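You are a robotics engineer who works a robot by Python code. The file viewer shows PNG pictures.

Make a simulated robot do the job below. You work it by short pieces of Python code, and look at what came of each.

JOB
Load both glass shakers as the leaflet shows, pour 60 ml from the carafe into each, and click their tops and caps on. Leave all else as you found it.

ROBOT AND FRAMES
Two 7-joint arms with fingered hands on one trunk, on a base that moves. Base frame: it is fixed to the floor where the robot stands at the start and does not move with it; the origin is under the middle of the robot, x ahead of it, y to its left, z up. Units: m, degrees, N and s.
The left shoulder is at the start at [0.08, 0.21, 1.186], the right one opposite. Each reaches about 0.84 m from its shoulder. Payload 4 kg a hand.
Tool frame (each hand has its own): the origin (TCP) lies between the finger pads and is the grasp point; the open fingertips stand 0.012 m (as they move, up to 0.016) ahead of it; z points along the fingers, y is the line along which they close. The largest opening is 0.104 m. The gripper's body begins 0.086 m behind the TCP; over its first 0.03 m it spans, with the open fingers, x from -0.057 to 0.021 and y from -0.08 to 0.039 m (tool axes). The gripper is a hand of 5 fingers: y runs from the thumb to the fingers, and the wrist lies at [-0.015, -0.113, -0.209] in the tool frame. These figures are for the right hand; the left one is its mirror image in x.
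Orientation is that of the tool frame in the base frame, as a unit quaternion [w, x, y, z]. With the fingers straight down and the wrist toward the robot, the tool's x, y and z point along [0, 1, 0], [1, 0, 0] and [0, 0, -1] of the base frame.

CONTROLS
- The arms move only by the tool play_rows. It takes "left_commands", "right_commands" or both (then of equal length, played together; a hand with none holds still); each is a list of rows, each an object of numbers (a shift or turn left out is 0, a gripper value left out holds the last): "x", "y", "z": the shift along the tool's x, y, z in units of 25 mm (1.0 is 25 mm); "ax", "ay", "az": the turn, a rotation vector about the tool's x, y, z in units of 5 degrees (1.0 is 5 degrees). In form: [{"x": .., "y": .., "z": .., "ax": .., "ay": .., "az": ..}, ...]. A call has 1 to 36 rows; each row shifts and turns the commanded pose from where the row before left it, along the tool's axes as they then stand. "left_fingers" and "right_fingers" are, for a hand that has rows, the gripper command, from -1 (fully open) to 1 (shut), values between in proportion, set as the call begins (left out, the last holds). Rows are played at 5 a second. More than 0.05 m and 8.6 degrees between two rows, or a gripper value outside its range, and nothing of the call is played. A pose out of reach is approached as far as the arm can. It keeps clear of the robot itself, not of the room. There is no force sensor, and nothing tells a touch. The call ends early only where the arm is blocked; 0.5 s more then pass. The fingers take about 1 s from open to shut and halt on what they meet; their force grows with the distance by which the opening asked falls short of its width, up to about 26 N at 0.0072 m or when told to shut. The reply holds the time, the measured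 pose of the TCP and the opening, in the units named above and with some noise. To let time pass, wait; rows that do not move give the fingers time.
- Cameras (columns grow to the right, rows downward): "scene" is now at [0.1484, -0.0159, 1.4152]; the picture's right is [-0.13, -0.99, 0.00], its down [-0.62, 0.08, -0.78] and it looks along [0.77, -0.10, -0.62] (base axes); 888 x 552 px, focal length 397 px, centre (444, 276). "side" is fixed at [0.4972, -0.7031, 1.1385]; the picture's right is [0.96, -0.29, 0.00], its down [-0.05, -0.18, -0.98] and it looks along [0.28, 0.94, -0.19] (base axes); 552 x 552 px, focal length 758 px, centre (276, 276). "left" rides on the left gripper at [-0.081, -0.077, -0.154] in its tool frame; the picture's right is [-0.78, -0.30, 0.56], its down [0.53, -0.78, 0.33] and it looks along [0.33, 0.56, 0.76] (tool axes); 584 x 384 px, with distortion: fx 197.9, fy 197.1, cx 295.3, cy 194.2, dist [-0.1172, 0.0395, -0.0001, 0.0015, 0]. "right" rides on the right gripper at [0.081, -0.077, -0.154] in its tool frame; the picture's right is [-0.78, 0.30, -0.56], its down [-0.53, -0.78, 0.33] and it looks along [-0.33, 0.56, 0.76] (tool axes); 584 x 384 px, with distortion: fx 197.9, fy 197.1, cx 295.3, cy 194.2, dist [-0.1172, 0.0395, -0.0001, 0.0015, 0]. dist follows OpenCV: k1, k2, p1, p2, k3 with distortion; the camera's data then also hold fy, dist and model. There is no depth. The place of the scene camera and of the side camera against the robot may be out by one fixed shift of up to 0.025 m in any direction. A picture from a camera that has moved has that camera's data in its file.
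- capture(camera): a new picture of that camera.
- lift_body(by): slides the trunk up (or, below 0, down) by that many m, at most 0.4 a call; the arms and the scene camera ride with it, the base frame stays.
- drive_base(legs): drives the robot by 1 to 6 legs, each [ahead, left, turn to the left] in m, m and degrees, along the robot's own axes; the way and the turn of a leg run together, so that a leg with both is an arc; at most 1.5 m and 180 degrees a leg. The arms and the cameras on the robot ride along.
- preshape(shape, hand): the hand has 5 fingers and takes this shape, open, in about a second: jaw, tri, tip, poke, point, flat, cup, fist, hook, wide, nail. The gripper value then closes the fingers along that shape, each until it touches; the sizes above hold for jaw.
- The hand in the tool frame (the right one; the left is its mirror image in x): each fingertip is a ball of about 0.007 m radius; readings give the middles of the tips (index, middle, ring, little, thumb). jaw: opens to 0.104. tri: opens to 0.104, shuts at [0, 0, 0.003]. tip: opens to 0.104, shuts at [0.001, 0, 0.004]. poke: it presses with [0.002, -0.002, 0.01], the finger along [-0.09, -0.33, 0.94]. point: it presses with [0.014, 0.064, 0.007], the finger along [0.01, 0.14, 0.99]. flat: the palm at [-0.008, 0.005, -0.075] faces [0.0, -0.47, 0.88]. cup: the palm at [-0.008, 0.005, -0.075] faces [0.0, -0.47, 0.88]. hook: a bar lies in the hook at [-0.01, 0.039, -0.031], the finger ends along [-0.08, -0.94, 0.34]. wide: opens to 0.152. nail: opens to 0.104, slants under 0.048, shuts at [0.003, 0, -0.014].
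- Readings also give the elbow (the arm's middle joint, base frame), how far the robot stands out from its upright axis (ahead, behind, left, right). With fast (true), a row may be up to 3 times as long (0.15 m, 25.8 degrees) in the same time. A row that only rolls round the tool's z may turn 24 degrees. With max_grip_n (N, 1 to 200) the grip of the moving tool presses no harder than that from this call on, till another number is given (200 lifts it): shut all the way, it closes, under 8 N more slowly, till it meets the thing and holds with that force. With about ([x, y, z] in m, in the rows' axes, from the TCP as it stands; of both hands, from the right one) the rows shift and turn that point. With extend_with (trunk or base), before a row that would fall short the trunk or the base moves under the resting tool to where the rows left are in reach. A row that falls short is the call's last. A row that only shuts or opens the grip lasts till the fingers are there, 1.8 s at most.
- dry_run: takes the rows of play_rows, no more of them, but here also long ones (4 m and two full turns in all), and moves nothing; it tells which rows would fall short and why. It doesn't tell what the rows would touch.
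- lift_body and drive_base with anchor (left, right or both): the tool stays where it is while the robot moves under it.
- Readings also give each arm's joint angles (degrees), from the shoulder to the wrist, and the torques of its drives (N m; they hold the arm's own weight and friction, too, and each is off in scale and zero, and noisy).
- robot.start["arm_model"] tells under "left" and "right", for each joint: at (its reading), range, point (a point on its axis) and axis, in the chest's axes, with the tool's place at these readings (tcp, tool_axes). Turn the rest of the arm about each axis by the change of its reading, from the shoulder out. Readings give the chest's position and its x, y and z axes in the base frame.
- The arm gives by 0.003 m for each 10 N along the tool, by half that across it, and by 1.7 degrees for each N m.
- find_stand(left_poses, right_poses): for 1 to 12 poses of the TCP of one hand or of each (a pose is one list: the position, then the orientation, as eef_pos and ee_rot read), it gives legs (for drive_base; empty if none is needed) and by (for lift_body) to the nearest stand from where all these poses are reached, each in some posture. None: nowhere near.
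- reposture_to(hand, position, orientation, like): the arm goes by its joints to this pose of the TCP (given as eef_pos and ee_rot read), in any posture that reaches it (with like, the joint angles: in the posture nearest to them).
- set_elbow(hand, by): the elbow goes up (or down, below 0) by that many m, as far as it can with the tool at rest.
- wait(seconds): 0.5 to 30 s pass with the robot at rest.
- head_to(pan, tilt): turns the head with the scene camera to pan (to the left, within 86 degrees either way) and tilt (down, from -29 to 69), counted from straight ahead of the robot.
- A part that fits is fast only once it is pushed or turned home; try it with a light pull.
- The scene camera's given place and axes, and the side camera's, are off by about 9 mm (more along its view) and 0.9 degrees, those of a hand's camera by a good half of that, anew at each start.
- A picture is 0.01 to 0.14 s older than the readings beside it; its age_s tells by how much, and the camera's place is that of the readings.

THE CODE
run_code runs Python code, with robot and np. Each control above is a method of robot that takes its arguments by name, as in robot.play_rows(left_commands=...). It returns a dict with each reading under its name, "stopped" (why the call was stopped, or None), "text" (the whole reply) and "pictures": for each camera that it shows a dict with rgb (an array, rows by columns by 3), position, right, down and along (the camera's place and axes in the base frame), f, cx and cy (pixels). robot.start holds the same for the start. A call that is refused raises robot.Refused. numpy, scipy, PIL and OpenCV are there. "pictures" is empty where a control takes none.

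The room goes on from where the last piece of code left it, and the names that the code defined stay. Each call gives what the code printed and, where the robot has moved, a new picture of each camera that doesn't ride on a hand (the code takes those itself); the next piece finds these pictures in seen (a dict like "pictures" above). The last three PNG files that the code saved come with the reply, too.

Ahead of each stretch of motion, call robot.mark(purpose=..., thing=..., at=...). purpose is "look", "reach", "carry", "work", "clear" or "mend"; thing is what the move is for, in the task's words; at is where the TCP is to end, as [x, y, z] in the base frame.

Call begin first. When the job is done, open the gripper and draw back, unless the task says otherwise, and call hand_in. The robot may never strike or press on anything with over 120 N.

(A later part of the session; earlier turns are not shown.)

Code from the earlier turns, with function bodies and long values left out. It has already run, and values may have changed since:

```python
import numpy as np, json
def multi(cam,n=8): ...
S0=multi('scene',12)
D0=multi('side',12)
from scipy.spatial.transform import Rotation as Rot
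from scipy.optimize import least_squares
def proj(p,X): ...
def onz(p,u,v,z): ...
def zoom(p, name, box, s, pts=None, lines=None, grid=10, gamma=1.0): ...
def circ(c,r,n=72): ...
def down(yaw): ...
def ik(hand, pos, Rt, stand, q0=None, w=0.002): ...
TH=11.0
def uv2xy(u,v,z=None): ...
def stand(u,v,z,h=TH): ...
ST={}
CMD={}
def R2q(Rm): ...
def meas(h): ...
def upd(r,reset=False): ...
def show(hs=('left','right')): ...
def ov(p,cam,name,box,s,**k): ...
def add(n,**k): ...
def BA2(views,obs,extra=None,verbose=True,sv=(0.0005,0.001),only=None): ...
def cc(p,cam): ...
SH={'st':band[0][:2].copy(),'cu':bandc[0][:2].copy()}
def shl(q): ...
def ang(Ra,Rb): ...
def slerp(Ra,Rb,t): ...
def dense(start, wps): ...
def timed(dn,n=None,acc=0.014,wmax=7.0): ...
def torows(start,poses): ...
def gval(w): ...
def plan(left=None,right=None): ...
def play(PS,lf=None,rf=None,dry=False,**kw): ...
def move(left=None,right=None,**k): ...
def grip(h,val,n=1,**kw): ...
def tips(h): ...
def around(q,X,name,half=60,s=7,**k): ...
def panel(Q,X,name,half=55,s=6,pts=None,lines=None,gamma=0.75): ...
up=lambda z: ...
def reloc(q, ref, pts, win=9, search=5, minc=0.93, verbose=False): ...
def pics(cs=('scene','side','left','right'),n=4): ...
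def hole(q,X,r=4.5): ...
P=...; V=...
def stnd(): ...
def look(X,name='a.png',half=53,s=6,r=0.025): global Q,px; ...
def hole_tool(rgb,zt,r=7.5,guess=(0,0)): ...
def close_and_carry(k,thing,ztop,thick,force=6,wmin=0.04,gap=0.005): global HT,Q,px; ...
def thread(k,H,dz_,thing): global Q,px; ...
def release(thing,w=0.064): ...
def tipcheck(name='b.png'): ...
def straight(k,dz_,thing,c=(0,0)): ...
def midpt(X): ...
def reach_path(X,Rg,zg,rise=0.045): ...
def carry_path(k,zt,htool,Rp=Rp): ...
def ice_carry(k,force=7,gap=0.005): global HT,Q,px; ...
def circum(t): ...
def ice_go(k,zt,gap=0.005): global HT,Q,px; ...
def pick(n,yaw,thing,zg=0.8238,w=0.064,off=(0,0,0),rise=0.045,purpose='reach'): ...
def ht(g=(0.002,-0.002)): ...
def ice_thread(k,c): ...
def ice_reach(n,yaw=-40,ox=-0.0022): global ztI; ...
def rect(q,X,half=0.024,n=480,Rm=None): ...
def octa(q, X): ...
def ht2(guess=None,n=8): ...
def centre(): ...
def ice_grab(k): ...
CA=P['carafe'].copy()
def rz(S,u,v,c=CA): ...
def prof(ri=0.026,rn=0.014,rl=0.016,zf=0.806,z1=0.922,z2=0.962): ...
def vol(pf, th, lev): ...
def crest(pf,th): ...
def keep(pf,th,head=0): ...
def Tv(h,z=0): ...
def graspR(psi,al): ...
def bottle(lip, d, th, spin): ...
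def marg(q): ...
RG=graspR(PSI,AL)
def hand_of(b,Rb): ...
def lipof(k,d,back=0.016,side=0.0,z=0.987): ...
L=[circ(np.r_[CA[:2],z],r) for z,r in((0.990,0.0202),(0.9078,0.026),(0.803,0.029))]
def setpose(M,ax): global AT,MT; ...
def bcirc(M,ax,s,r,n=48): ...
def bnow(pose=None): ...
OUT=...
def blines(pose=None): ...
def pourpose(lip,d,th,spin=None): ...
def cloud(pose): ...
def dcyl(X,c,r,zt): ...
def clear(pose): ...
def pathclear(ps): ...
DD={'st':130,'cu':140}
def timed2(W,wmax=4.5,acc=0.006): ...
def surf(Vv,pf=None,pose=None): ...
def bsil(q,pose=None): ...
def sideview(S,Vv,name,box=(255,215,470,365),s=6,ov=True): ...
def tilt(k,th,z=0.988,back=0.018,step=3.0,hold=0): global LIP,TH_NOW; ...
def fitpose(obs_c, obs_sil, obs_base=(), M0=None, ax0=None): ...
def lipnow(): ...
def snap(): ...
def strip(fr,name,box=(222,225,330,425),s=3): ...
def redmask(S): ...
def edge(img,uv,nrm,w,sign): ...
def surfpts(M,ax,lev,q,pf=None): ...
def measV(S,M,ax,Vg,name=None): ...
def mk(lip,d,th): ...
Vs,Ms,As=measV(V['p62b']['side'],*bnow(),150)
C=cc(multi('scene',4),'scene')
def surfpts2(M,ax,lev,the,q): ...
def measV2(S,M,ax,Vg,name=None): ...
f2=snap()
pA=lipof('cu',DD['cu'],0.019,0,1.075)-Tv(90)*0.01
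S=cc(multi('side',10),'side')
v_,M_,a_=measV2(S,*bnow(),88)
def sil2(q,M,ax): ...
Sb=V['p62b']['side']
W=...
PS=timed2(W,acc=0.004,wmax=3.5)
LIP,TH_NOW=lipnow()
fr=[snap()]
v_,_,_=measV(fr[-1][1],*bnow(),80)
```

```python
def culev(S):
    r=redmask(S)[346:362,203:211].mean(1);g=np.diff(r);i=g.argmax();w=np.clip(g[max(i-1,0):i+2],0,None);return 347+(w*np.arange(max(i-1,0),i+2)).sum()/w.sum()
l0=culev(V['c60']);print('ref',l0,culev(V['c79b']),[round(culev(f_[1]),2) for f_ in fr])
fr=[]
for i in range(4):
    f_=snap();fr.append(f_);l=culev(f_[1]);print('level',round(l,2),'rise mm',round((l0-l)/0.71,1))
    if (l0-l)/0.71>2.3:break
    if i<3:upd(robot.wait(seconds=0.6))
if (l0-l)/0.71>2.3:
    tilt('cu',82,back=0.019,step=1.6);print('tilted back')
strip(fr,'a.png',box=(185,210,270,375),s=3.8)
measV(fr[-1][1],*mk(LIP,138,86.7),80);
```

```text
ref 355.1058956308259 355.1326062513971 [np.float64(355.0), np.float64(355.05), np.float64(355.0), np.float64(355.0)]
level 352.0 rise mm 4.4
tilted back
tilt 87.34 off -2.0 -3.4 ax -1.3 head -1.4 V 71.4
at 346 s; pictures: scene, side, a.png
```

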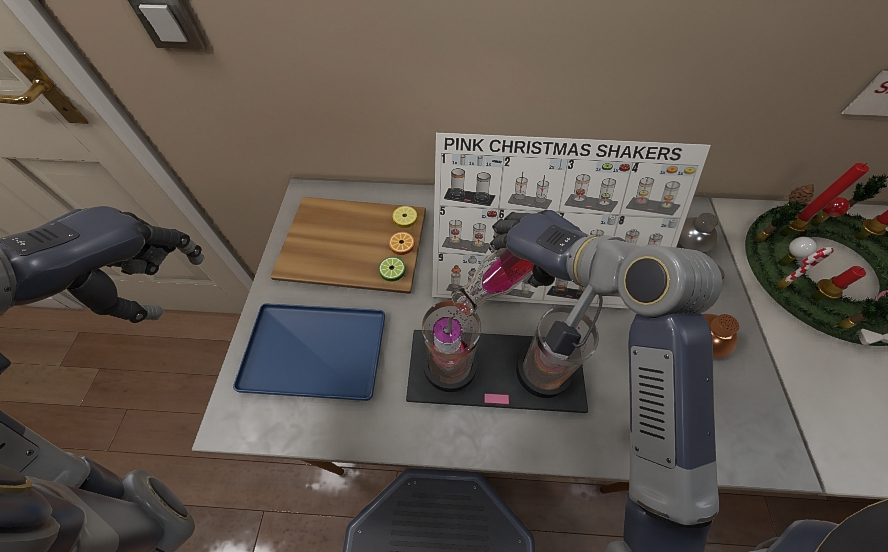

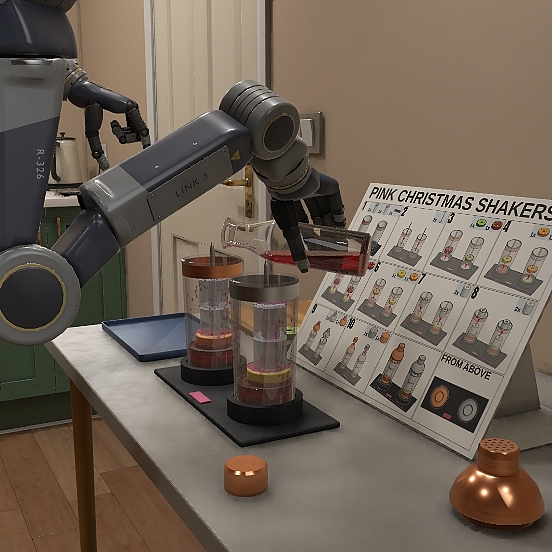

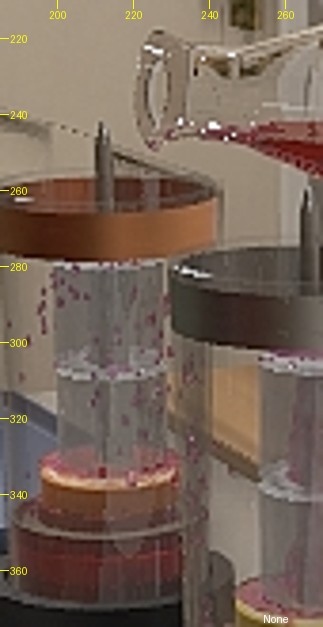

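```python
def upright(xy,dz):
    a=RG@AT;v=np.cross(a,up(1));Rm=Rot.from_rotvec(v/np.linalg.norm(v)*np.arccos(a[2])).as_matrix()@RG
    return np.r_[xy[:2],0.990+dz]-Rm@MT,Rm
U=upright(CA,0.02)
mid=pourpose(uv2xy(0.775,-0.03,1.085),125,48)
W=[(*pourpose(lipof('cu',DD['cu'],0.019,0,1.015),DD['cu'],73),0.015,0.02),(*pourpose(pA,136,63),0.025,0.04),(*mid,0.03,0.08),(*upright(CA,0.07),0.03,0.04),(*U,0.015)]
PS=timed2(W,acc=0.007,wmax=6);print(pathclear(PS['right']),len(PS['right']))
r=play(PS,dry=True)
if 'every row is in reach' in r['text'] and min(v for k,v in pathclear(PS['right']).items() if 'tab' not in k)>=12:
    robot.mark(purpose='carry',thing='carafe',at=upright(CA,0)[0].tolist())
    play(PS);show(['right'])
    Q=pics(('scene','side','right'),6)
    px=panel(Q,np.r_[CA[:2],0.925],'b.png',half=110,s=3,lines=blines(),gamma=.8)
    zoom(Q['side'],'a.png',(335,240,435,460),5.5,gamma=.9,lines=[proj(Q['side'],l) for l in bsil(Q['side'])])
```

```text
{'bleaf': 37, 'btab': 13, 'bst': 51, 'bcu': 17, 'hleaf': 35, 'htab': 30, 'hst': 27, 'hcu': 81} 32
32 rows; every row is in reach
right fingertips at the last pose, as now bent (base frame): [[0.862, 0.029, 0.9], [0.859, 0.023, 0.884], [0.858, 0.013, 0.871], [0.855, -0.003, 0.859], [0.805, 0.049, 0.893]]
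right pos [0.8255 0.0371 0.8943] uv [ 0.8174 -0.1211] err mm [ 0.  -0.7  1.2] deg [-0.23 -0.28  0.22] w 0.0505 
   q [78.4, -11.9, -19.1, 84.4, 78.8, -71.7, -28.4] elbow [0.45  0.023] 1.0069
t 356.4 base [0.3565, 0.2347, 11.4] chest [0.355, 0.232, 1.2951]
b.png {'scene': (528, 194), 'side': (267, 224), 'right': (175, 94)} scale 3 tile 660
at 358 s; pictures: scene, side, b.png, a.png
```

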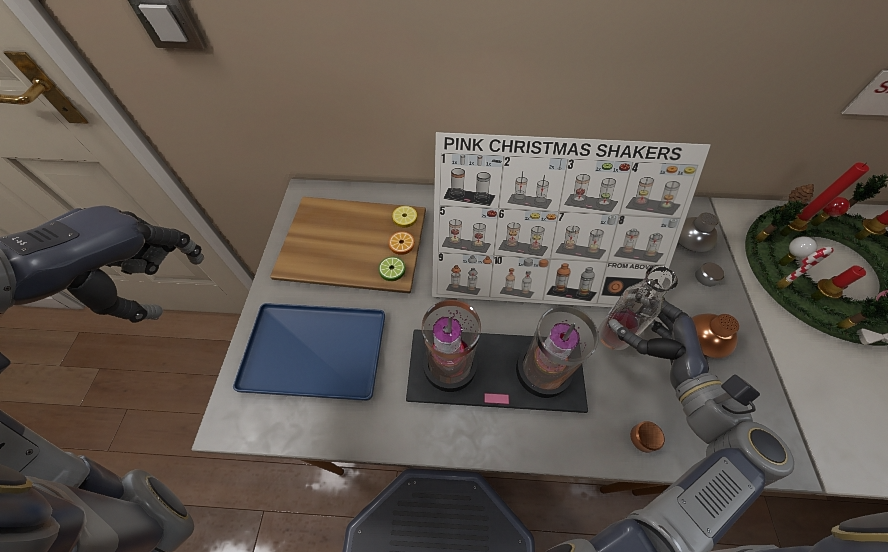

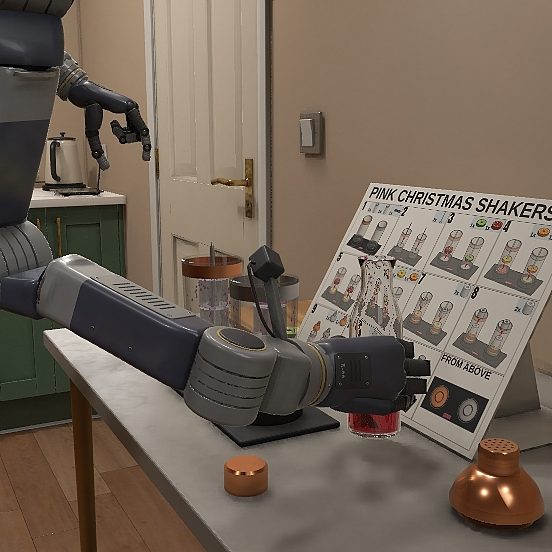

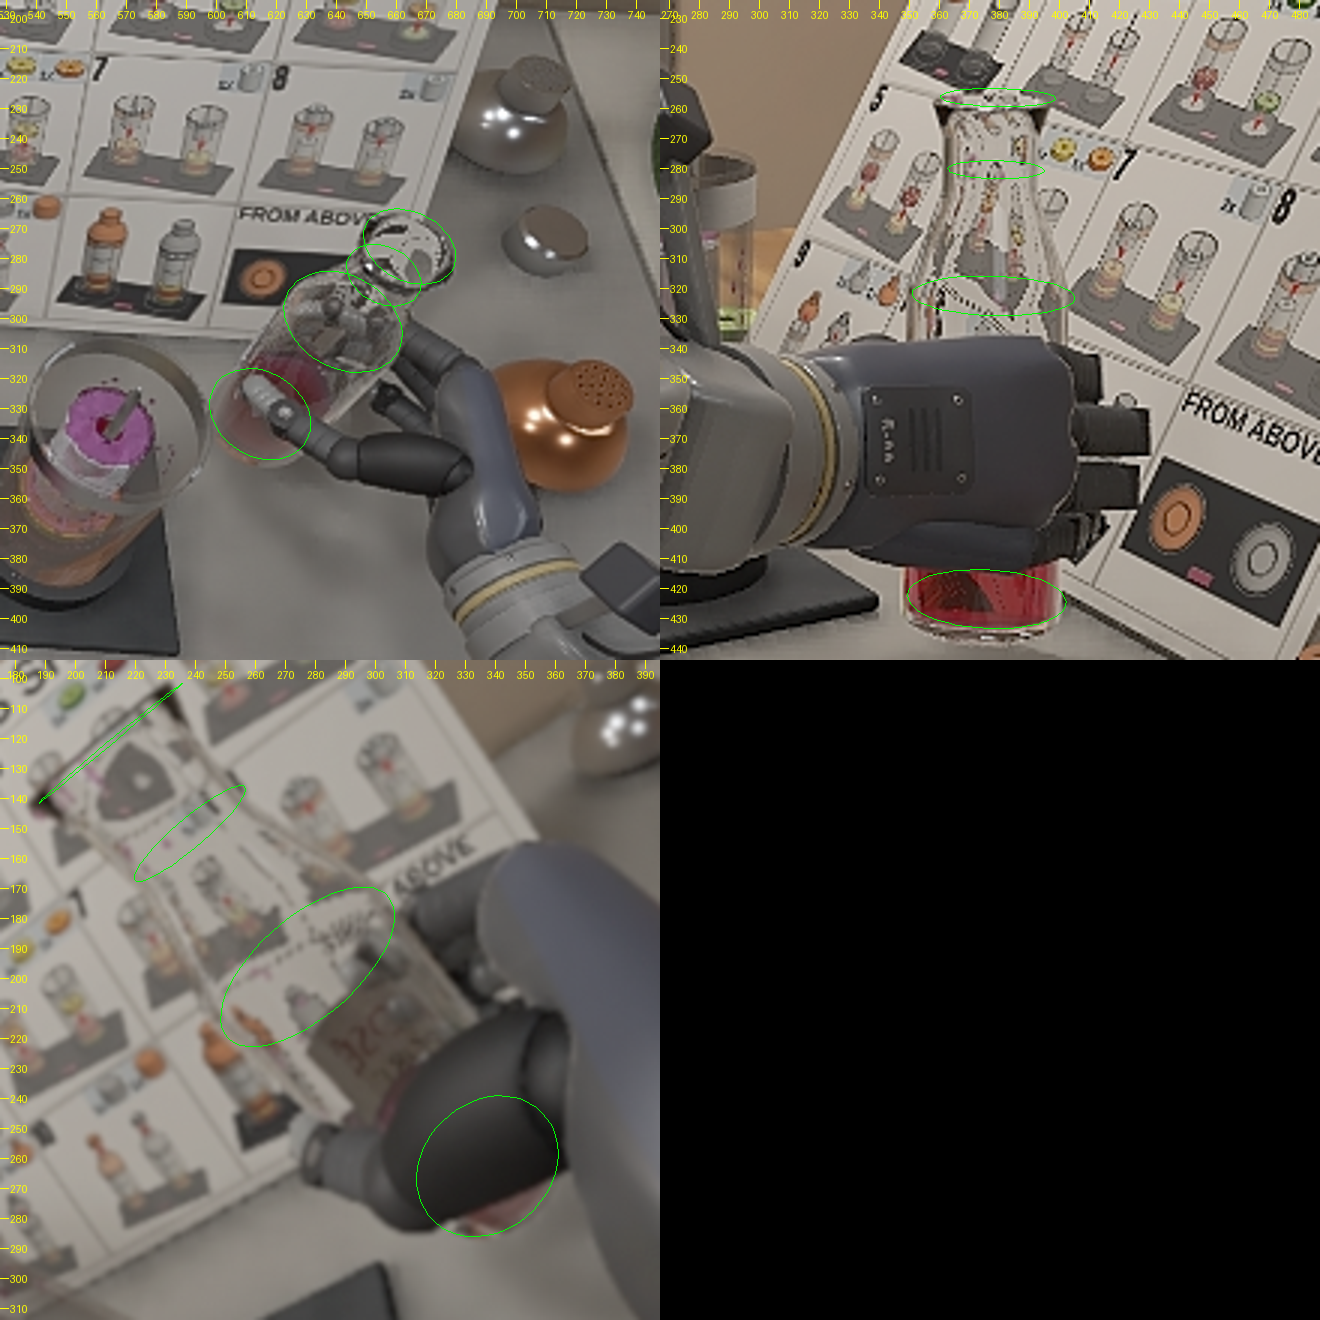

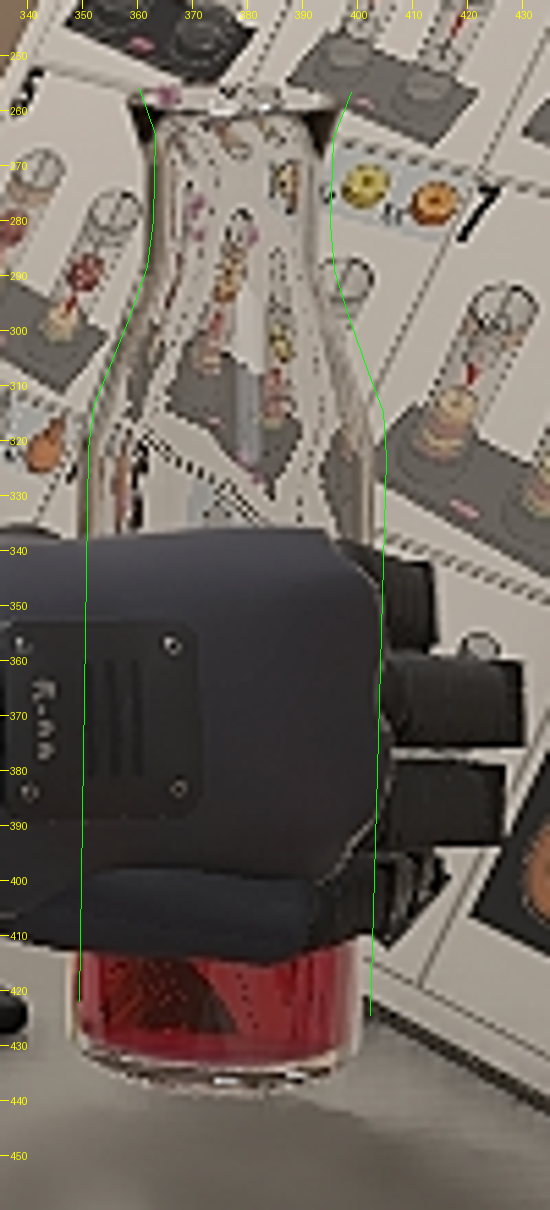

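```python
p,Rm=CMD['right'];move(right=[(p-up(0.0185)+Tv(-30)*0.0015,Rm,0.008)])
S=cc(multi('side',3),'side');zoom(S,'c.png',(335,400,435,465),8,gamma=.9)
robot.mark(purpose='clear',thing='carafe',at=(p-Rm[:,2]*0.08).tolist())
grip('right',-0.9);show(['right'])
Q=pics(('scene','side','right'),8);V['down']=Q
px=panel(Q,np.r_[CA[:2],0.905],'b.png',half=110,s=3,lines=L,gamma=.8)
zoom(D0 if 'right' in D0 and 'rgb' in D0 else Q['side'],'a.png',(440,428,552,540),10,gamma=.6)
```

```text
right pos [0.8261 0.0377 0.8755] uv [ 0.8181 -0.1206] err mm [-0.8  0.4  0.9] deg [-0.42 -0.29  0.27] w 0.0965 
   q [78.2, -10.9, -19.4, 80.2, 80.2, -70.7, -31.7] elbow [0.452 0.023] 1.0044
t 364.5 base [0.3565, 0.2347, 11.4] chest [0.3546, 0.2321, 1.2951]
b.png {'scene': (523, 200), 'side': (267, 241), 'right': (173, 95)} scale 3 tile 660
at 367 s; pictures: scene, side, c.png, b.png, a.png
```

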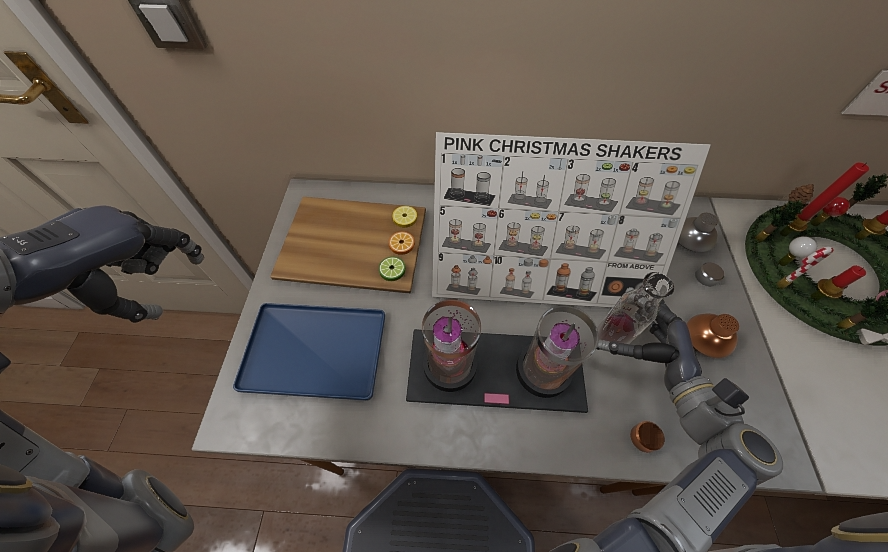

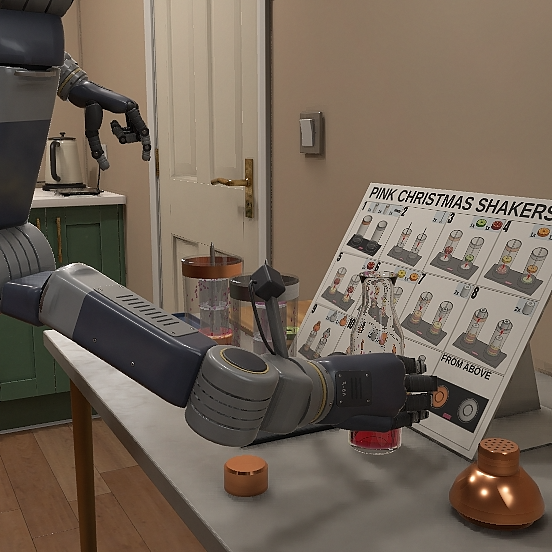

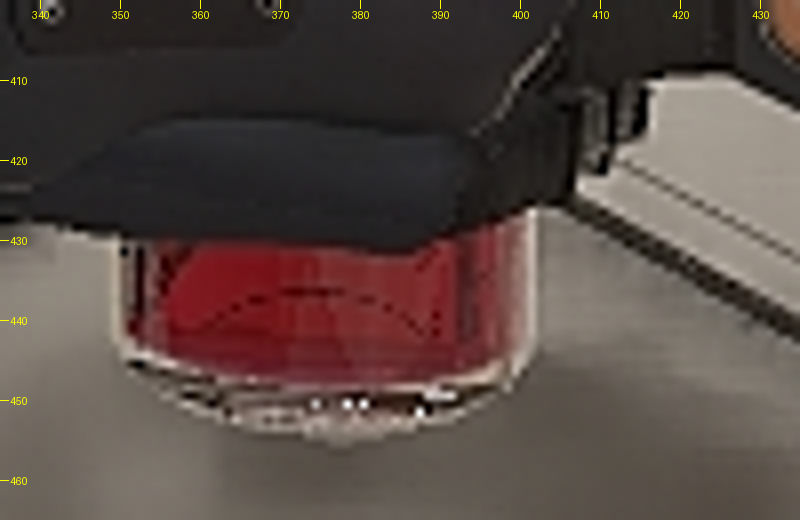

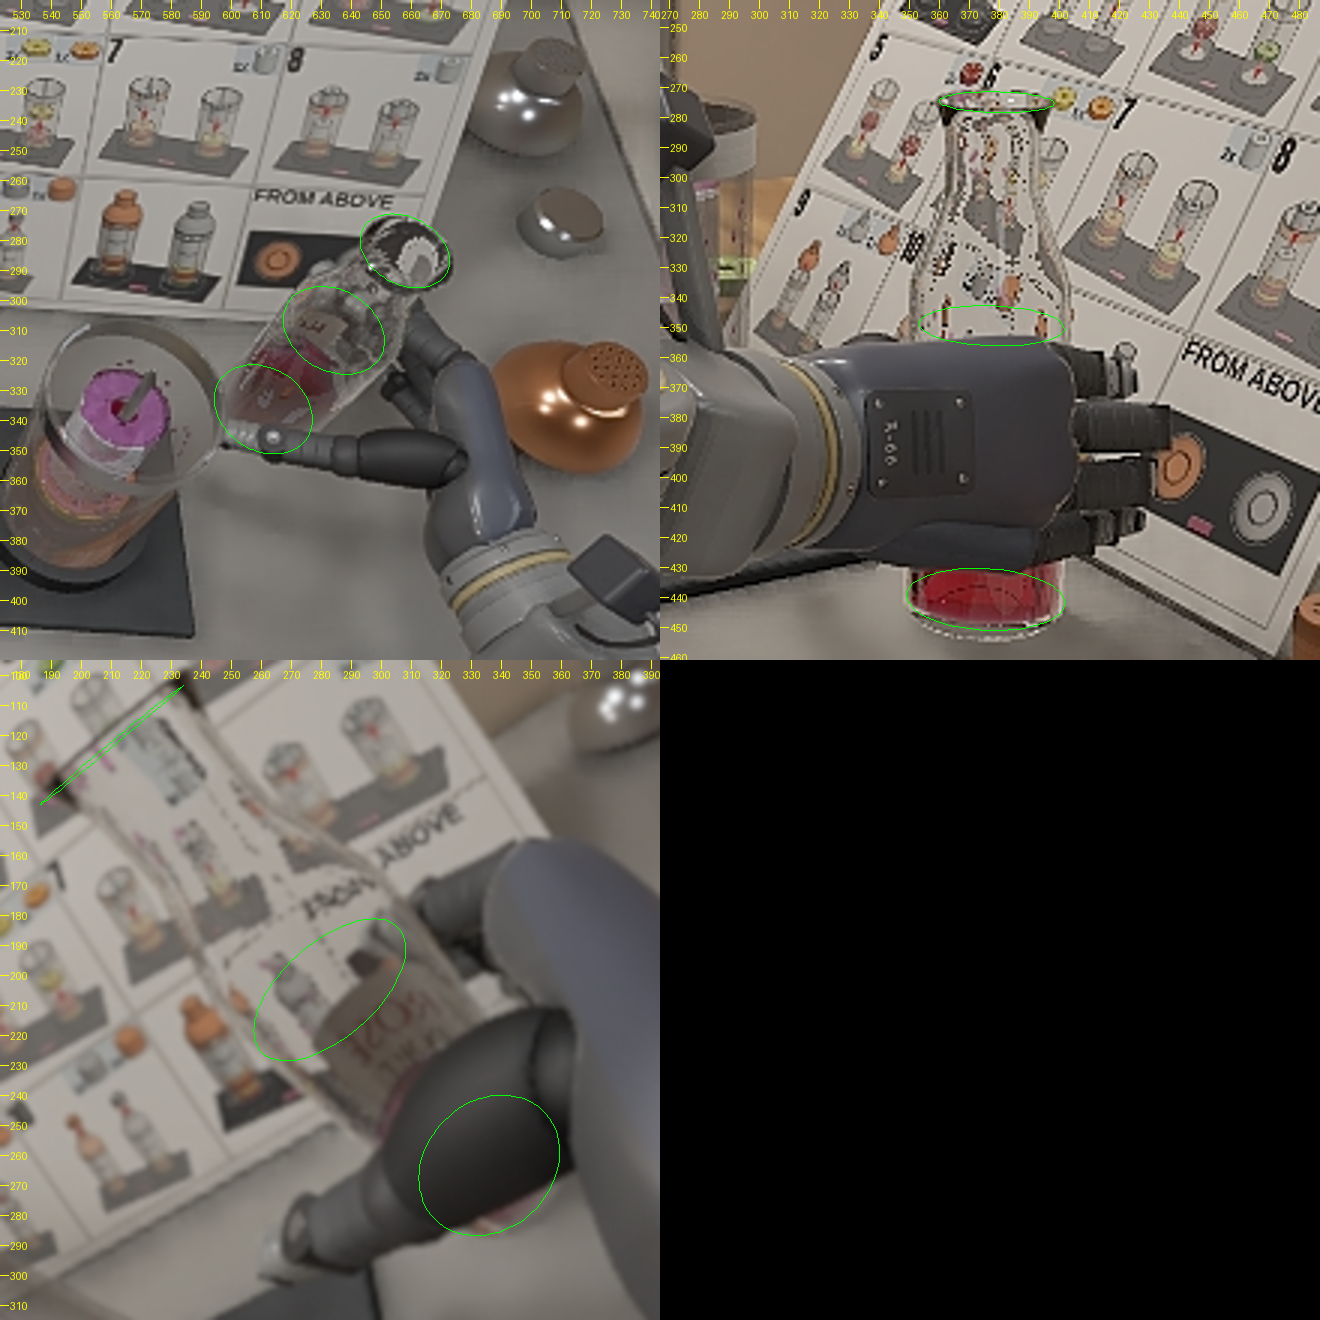

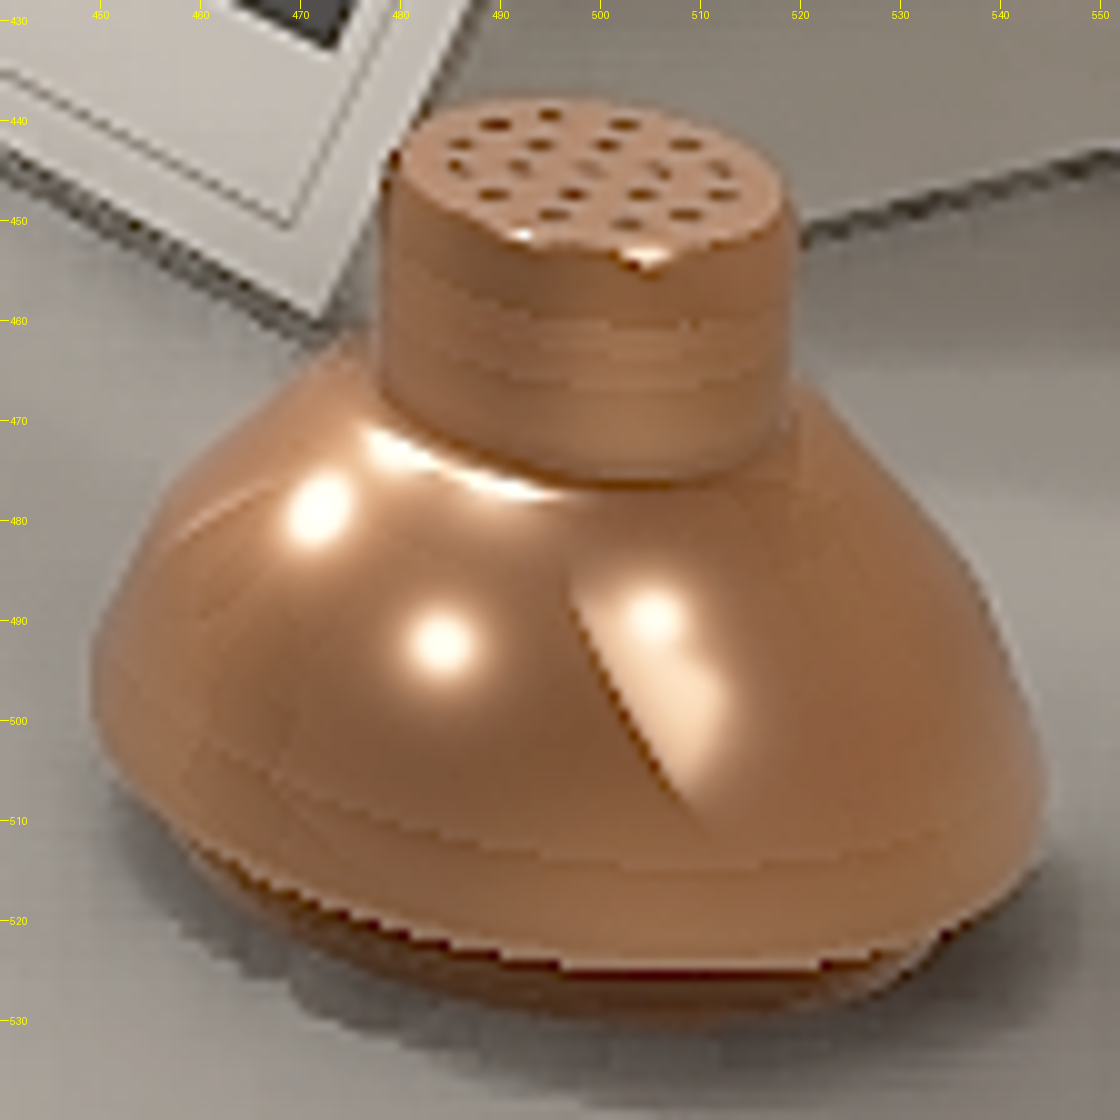

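```python
S=Q['side'];CT=P['ctop'].copy();print(CT,proj(S,CT))
def fitring(S,c,pts,r0,z0,fixr=None,fixz=None):
    def f(x):
        r=fixr or x[0];z=fixz or x[1];return [np.linalg.norm(onz(S,u,v,z)[:2]-c[:2])-r for u,v in pts]+[1e-3*(x[0]-r0),1e-3*(x[1]-z0)]
    s=least_squares(f,[r0,z0],x_scale=0.001);return np.round([fixr or s.x[0],fixz or s.x[1]],4),np.round(s.fun[:-2]*1000,1)
print('neck r',rz(S,478,455,CT),rz(S,519.6,458,CT),'dome',rz(S,449,497,CT),rz(S,544.7,508,CT))
print('neck base',fitring(S,CT,[(502,476.7),(485,472.3),(515,474)],0.0187,0.84))
print('dome edge',fitring(S,CT,[(505,525),(480,521.5),(460,512.8),(451,504),(530,523),(543,514.5)],0.044,0.81))
print('plug bottom',fitring(S,CT,[(505,530.6),(485,528),(470,522.5),(522,528.8),(531,525)],0.034,0.80))
print('plug bottom',fitring(S,CT,[(505,530.6),(485,528),(470,522.5),(522,528.8),(531,525)],0.034,0.80,fixz=0.7995))
print('dome outline',[tuple(np.round(rz(S,*a,CT),4).tolist()) for a in[(473,461.5),(465,468),(457,476.5),(451,488),(521,466),(530,476),(538,487),(543,500)]])
# shaker rim
for k,pts in(('st',[(229.6,290),(299,290)]),('cu',[(182.2,268),(242,268)])):print(k,[np.round(rz(S,*a,SH[k]),4) for a in pts])
S0=V['carafe0'];zoom(S0,'a.png',(175,235,305,310),10,gamma=.7,pts=proj(S0,np.vstack([circ(SH[k]*[1,1,0]+up(0.972),0.039)[::3] for k in SH])))
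C=Q['scene'];zoom(C,'b.png',(410,290,610,400),6.5,gamma=.7,pts=proj(C,np.vstack([circ(SH[k]*[1,1,0]+up(0.972),0.039)[::2] for k in SH])))
```

```text
[ 0.8717 -0.1446  0.8624] [[499.3064 445.2156]]
neck r (np.float64(-0.01801849263658071), np.float64(0.8508871580578046)) (np.float64(0.01793053586515936), np.float64(0.8526560518521483)) dome (np.float64(-0.042045502929411914), np.float64(0.8073285113282751)) (np.float64(0.04169824109213584), np.float64(0.8090729557763019))
neck base (array([0.0159, 0.8397]), array([ 0.2, -0.5,  0.2]))
dome edge (array([0.042 , 0.8072]), array([-0.7,  0.4,  0.5,  0.1,  0. , -0.3]))
plug bottom (array([0.0346, 0.7982]), array([-0.2,  0.1,  0.4, -0.3, -0. ]))
plug bottom (array([0.0366, 0.7995]), array([ 0.2,  0.6,  0.4, -0.4, -0.8]))
dome outline [(-0.0221, 0.8442), (-0.0289, 0.8371), (-0.0357, 0.8282), (-0.0406, 0.8164), (0.0195, 0.8453), (0.0276, 0.8371), (0.0349, 0.8279), (0.0398, 0.8164)]
st [array([-0.0406,  0.9584]), array([0.0409, 0.9579])]
cu [array([-0.0406,  0.9601]), array([0.0404, 0.9586])]
Traceback (most recent call last):
  File "code119", line 14, in <module>
    S0=V['carafe0'];zoom(S0,'a.png',(175,235,305,310),10,gamma=.7,pts=proj(S0,np.vstack([circ(SH[k]*[1,1,0]+up(0.972),0.039)[::3] for k in SH])))
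                                                                                              ~~~~~^~~~~~~~
ValueError: operands could not be broadcast together with shapes (2,) (3,)
at 367 s; pictures: none, as the robot has not moved
```

```python
S0=V['carafe0'];RIM={k:np.r_[SH[k][:2],0.972] for k in SH}
S=cc(multi('side',6),'side')
zoom(S0,'a.png',(175,235,305,310),10,gamma=.7,pts=proj(S0,np.vstack([circ(RIM[k],0.039)[::3] for k in SH])))
C=Q['scene'];zoom(C,'b.png',(410,290,610,400),6.5,gamma=.7,pts=proj(C,np.vstack([circ(RIM[k],0.039)[::2] for k in SH])))
qn=np.array(ST['right_joint angles'])
for nm,s1 in(('here',stnd()),('v0',stand(0.40,0.0,1.295,11.4)),('v0low',stand(0.40,0.0,1.22,11.4))):
  for k,X in(('ctop',P['ctop']-up(0.008)),('stop',P['stop']-up(0.008)),('scap',P['scap']-up(0.008)),('ccap',P['cap']-up(0.008)),('cu',RIM['cu']+up(0.05)),('st',RIM['st']+up(0.05)),('cuH',RIM['cu']+up(0.11)),('stH',RIM['st']+up(0.11))):
    o=[]
    for yaw in(0,20,40,60):
        q,e,el=ik('right',X,down(TH+yaw),s1,np.array([60,30,-35,100,50,-90,-30]));o.append(f'{yaw}: m{marg(q):.0f} e{e*1000:.0f} q4 {q[3]:.0f} q6 {q[5]:.0f}')
    print(nm,k,' | '.join(o))
```

```text
here ctop 0: m34 e0 q4 80 q6 -69 | 20: m34 e0 q4 71 q6 -77 | 40: m30 e0 q4 60 q6 -85 | 60: m23 e0 q4 47 q6 -92
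here stop 0: m2 e11 q4 4 q6 -39 | 20: m2 e40 q4 4 q6 -47 | 40: m2 e73 q4 4 q6 -55 | 60: m2 e106 q4 4 q6 -62
here scap 0: m34 e0 q4 36 q6 -47 | 20: m14 e0 q4 16 q6 -55 | 40: m2 e24 q4 4 q6 -62 | 60: m2 e57 q4 4 q6 -69
here ccap 0: m36 e0 q4 111 q6 -69 | 20: m30 e0 q4 107 q6 -85 | 40: m16 e0 q4 102 q6 -99 | 60: m6 e0 q4 96 q6 -109
here cu 0: m2 e0 q4 122 q6 -113 | 20: m11 e0 q4 126 q6 -104 | 40: m18 e0 q4 126 q6 -97 | 60: m20 e0 q4 122 q6 -95
here st 0: m8 e0 q4 139 q6 -101 | 20: m10 e0 q4 137 q6 -103 | 40: m8 e0 q4 132 q6 -107 | 60: m5 e0 q4 124 q6 -110
here cuH 0: m2 e0 q4 124 q6 -113 | 20: m2 e0 q4 128 q6 -113 | 40: m6 e0 q4 128 q6 -109 | 60: m12 e0 q4 124 q6 -103
here stH 0: m2 e0 q4 141 q6 -113 | 20: m2 e0 q4 139 q6 -113 | 40: m2 e0 q4 134 q6 -113 | 60: m2 e0 q4 126 q6 -113
v0 ctop 0: m46 e0 q4 101 q6 -66 | 20: m40 e0 q4 96 q6 -75 | 40: m31 e0 q4 88 q6 -84 | 60: m25 e0 q4 80 q6 -90
v0 stop 0: m43 e0 q4 45 q6 -48 | 20: m32 e0 q4 34 q6 -51 | 40: m9 e0 q4 11 q6 -58 | 60: m2 e29 q4 4 q6 -65
v0 scap 0: m60 e0 q4 66 q6 -51 | 20: m56 e0 q4 58 q6 -55 | 40: m44 e0 q4 46 q6 -64 | 60: m28 e0 q4 30 q6 -73
v0 ccap 0: m11 e0 q4 117 q6 -35 | 20: m19 e0 q4 117 q6 -51 | 40: m27 e0 q4 115 q6 -69 | 60: m30 e0 q4 112 q6 -85
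v0 cu 0: m2 e0 q4 92 q6 -113 | 20: m11 e0 q4 99 q6 -104 | 40: m21 e0 q4 102 q6 -94 | 60: m29 e0 q4 102 q6 -86
v0 st 0: m2 e0 q4 123 q6 -113 | 20: m11 e0 q4 127 q6 -104 | 40: m17 e0 q4 127 q6 -98 | 60: m19 e0 q4 123 q6 -96
v0 cuH 0: m2 e0 q4 93 q6 -113 | 20: m3 e0 q4 100 q6 -112 | 40: m12 e0 q4 104 q6 -103 | 60: m21 e0 q4 103 q6 -94
v0 stH 0: m2 e0 q4 125 q6 -113 | 20: m2 e0 q4 129 q6 -113 | 40: m6 e0 q4 129 q6 -109 | 60: m12 e0 q4 125 q6 -103
v0low ctop 0: m35 e0 q4 111 q6 -80 | 20: m28 e0 q4 106 q6 -87 | 40: m22 e0 q4 98 q6 -93 | 60: m16 e0 q4 89 q6 -99
v0low stop 0: m54 e0 q4 56 q6 -60 | 20: m45 e0 q4 47 q6 -62 | 40: m29 e0 q4 31 q6 -68 | 60: m2 e7 q4 4 q6 -74
v0low scap 0: m51 e0 q4 77 q6 -64 | 20: m48 e0 q4 70 q6 -67 | 40: m41 e0 q4 59 q6 -74 | 60: m33 e0 q4 45 q6 -82
v0low ccap 0: m5 e0 q4 132 q6 -43 | 20: m15 e0 q4 132 q6 -61 | 40: m17 e0 q4 130 q6 -80 | 60: m18 e0 q4 126 q6 -97
v0low cu 0: m2 e0 q4 93 q6 -113 | 20: m2 e0 q4 100 q6 -113 | 40: m10 e0 q4 104 q6 -105 | 60: m19 e0 q4 103 q6 -96
v0low st 0: m2 e0 q4 124 q6 -113 | 20: m2 e0 q4 129 q6 -113 | 40: m3 e0 q4 129 q6 -112 | 60: m10 e0 q4 125 q6 -105
v0low cuH 0: m2 e0 q4 92 q6 -113 | 20: m2 e0 q4 99 q6 -113 | 40: m6 e0 q4 102 q6 -109 | 60: m14 e0 q4 101 q6 -101
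v0low stH 0: m2 e0 q4 122 q6 -113 | 20: m2 e0 q4 126 q6 -113 | 40: m2 e0 q4 126 q6 -113 | 60: m5 e0 q4 122 q6 -110
at 371 s; pictures: a.png, b.png
```

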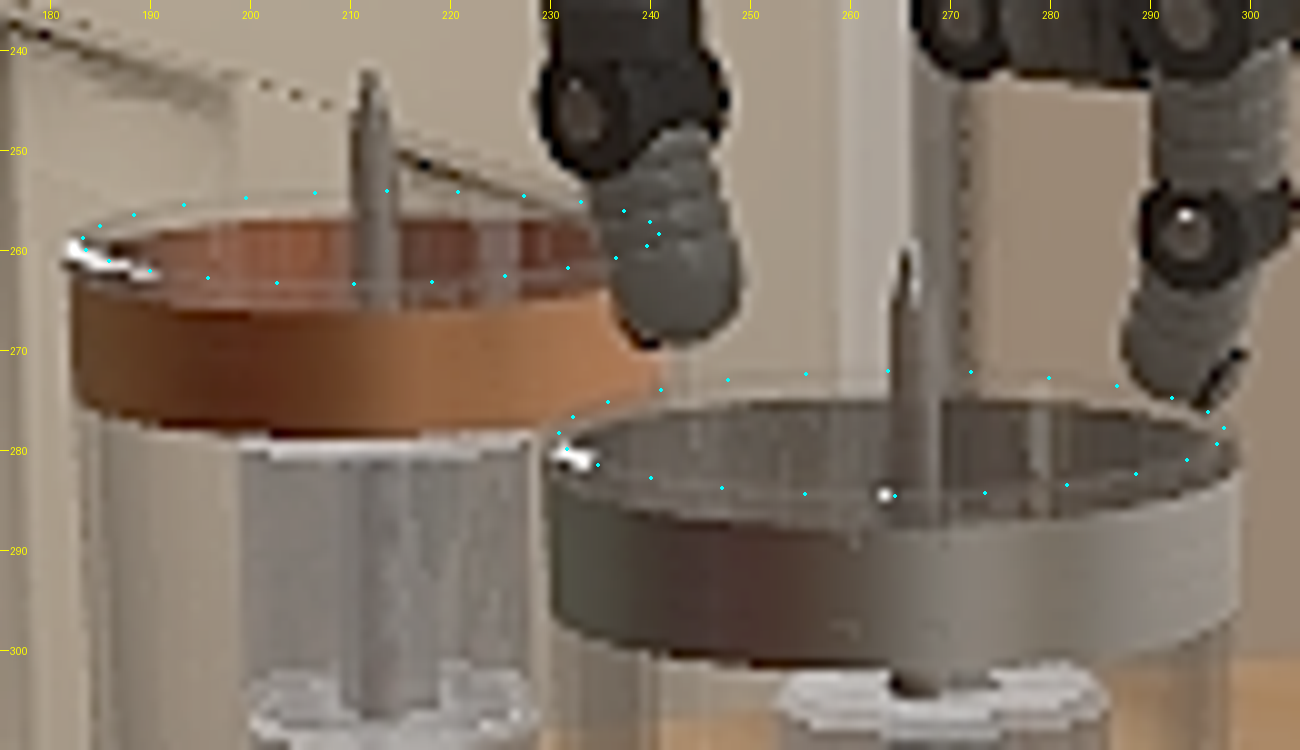

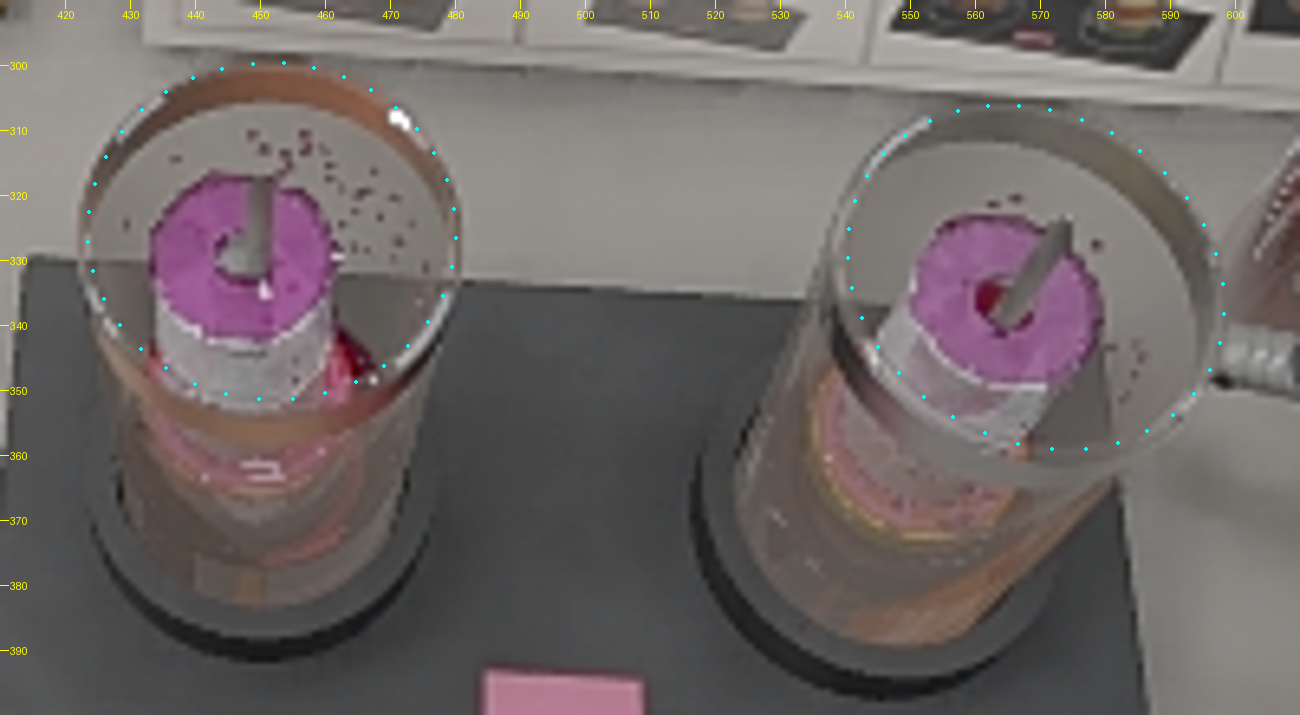

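```python
print(ST['stands out'],ST['trunk travel left (down, up)'])
T_={'ctop':(P['ctop']-up(0.008),(0,20,40)),'stop':(P['stop']-up(0.008),(10,20)),'ccap':(P['cap']-up(0.008),(20,40,60)),'cuH':(RIM['cu']+up(0.10),(40,60,75)),'stH':(RIM['st']+up(0.10),(30,45,60))}
for u_,v_,h_,z_ in[(0.395,0.162,0.4,1.37),(0.395,0.0,0.4,1.33),(0.395,0.0,0.4,1.37),(0.42,0.0,0.4,1.36),(0.40,0.0,15,1.36),(0.40,-0.04,0.4,1.35),(0.40,-0.04,12,1.36),(0.42,-0.03,12,1.38)]:
    s1=stand(u_,v_,z_,TH+h_);o=[]
    for k,(X,yaws) in T_.items():
        b=[]
        for yaw in yaws:
            q,e,el=ik('right',X,down(TH+yaw),s1,np.array([40,30,-35,80,30,-80,-20]));b.append((marg(q)-e*1000,yaw))
        o.append(f'{k} {max(b)[0]:.0f}@{max(b)[1]}')
    print(u_,v_,h_,z_,' | '.join(o))
```

```text
[0.484, 0.27, 0.428, 0.433] [-0.67, 0.17]
0.395 0.162 0.4 1.37 ctop 42@0 | stop -58@10 | ccap 43@20 | cuH 22@40 | stH 14@30
0.395 0.0 0.4 1.33 ctop 52@0 | stop 28@10 | ccap 38@60 | cuH 28@75 | stH 16@60
0.395 0.0 0.4 1.37 ctop 57@0 | stop 13@10 | ccap 40@60 | cuH 34@75 | stH 22@45
0.42 0.0 0.4 1.36 ctop 54@0 | stop 31@10 | ccap 35@60 | cuH 31@75 | stH 19@45
0.4 0.0 15 1.36 ctop 47@0 | stop 39@10 | ccap 32@60 | cuH 26@75 | stH 14@60
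0.4 -0.04 0.4 1.35 ctop 53@0 | stop 31@10 | ccap 36@60 | cuH 34@75 | stH 21@60
0.4 -0.04 12 1.36 ctop 50@0 | stop 42@10 | ccap 30@60 | cuH 31@75 | stH 18@60
0.42 -0.03 12 1.38 ctop 51@0 | stop 42@10 | ccap 29@60 | cuH 32@75 | stH 17@60
at 371 s; pictures: none, as the robot has not moved
```

```python
def hcloud(pose,w=0.06):
    H=np.array([[x,y,z] for x in(-0.058,-0.03,0.0,0.024) for y,z in((w-0.008,0.012),(w+0.01,0.012),(w+0.014,-0.02),(w+0.005,-0.06),(0.04,-0.1),(-0.03,-0.09),(-0.08,-0.1))]+[[x,y,z] for x in(-0.012,0.012) for y,z in((-w+0.008,0.012),(-w-0.008,0.012),(-w-0.01,-0.02),(-0.065,-0.06))]+[[x,y,z] for x in(0.065,0.1) for y in(-0.06,-0.095) for z in(-0.135,-0.17)])
    return pose[0]+H@pose[1].T
OBS={'carafe':(CA,0.029,0.99),'ctopneck':(P['ctop'],0.018,0.8624),'ctopdome':(P['ctop'],0.042,0.835),'st':(SH['st'],0.041,0.995),'cu':(SH['cu'],0.041,0.995)}
def hclear(ps,w=0.06):return {k:round(min(dcyl(hcloud(p,w),*o) for p in ps)*1000) for k,o in OBS.items()}
p,Rm=CMD['right'];RT=down(TH+10)
HOV=P['ctop']+up(0.035)-RT[:,0]*0.0037
W=[(p-Rm[:,2]*0.075+up(0.012),Rm,0.025,0.03),(uv2xy(0.785,-0.25,0.96),slerp(Rm,RT,0.45),0.035,0.06),(HOV+up(0.04),RT,0.03,0.03),(HOV,RT,0.02)]
PS=plan(right=W);print(hclear(PS['right']),len(PS['right']))
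r=play(PS,dry=True)
if 'every row is in reach' in r['text'] and min(hclear(PS['right']).values())>=12:
    play({'right':PS['right'][:]});robot.mark(purpose='reach',thing='copper top',at=(P['ctop']-up(0.008)).tolist())
    upd(robot.preshape(shape='tri',hand='right'));show(['right']);print(ST['right_fingertips'])
    Q=pics(('scene','side','right'),6)
    px=panel(Q,P['ctop']+up(0.005),'b.png',half=75,s=4.4,lines=[circ(P['ctop'],0.018)],pts=tips('right'),gamma=.7)
    zoom(Q['side'],'a.png',(335,325,420,462),8,gamma=.9)
```

```text
{'carafe': 16, 'ctopneck': 29, 'ctopdome': 33, 'st': 33, 'cu': 191} 21
21 rows; every row is in reach
right fingertips at the last pose, as now bent (base frame): [[0.922, -0.123, 0.894], [0.93, -0.139, 0.894], [0.937, -0.154, 0.898], [0.939, -0.169, 0.915], [0.82, -0.169, 0.896]]
right pos [ 0.8727 -0.1482  0.8998] uv [ 0.8284 -0.312 ] err mm [-0.3 -0.2  2.4] deg [ 0.03 -0.16  0.1 ] w 0.0985 
   q [71.1, 25.3, -28.2, 81.9, 40.8, -80.3, -50.7] elbow [ 0.501 -0.161] 1.0153
t 379.8 base [0.3565, 0.2347, 11.4] chest [0.3555, 0.2322, 1.2952]
[[0.0093, 0.0572, 0.0032], [-0.0094, 0.0589, 0.0041], [-0.0247, -0.0065, -0.0526], [-0.0357, -0.0086, -0.0562], [0.0, -0.0585, 0.0017]]
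b.png {'scene': (655, 245), 'side': (402, 364), 'right': (198, 159)} scale 4.4 tile 660
at 382 s; pictures: scene, side, b.png, a.png
```

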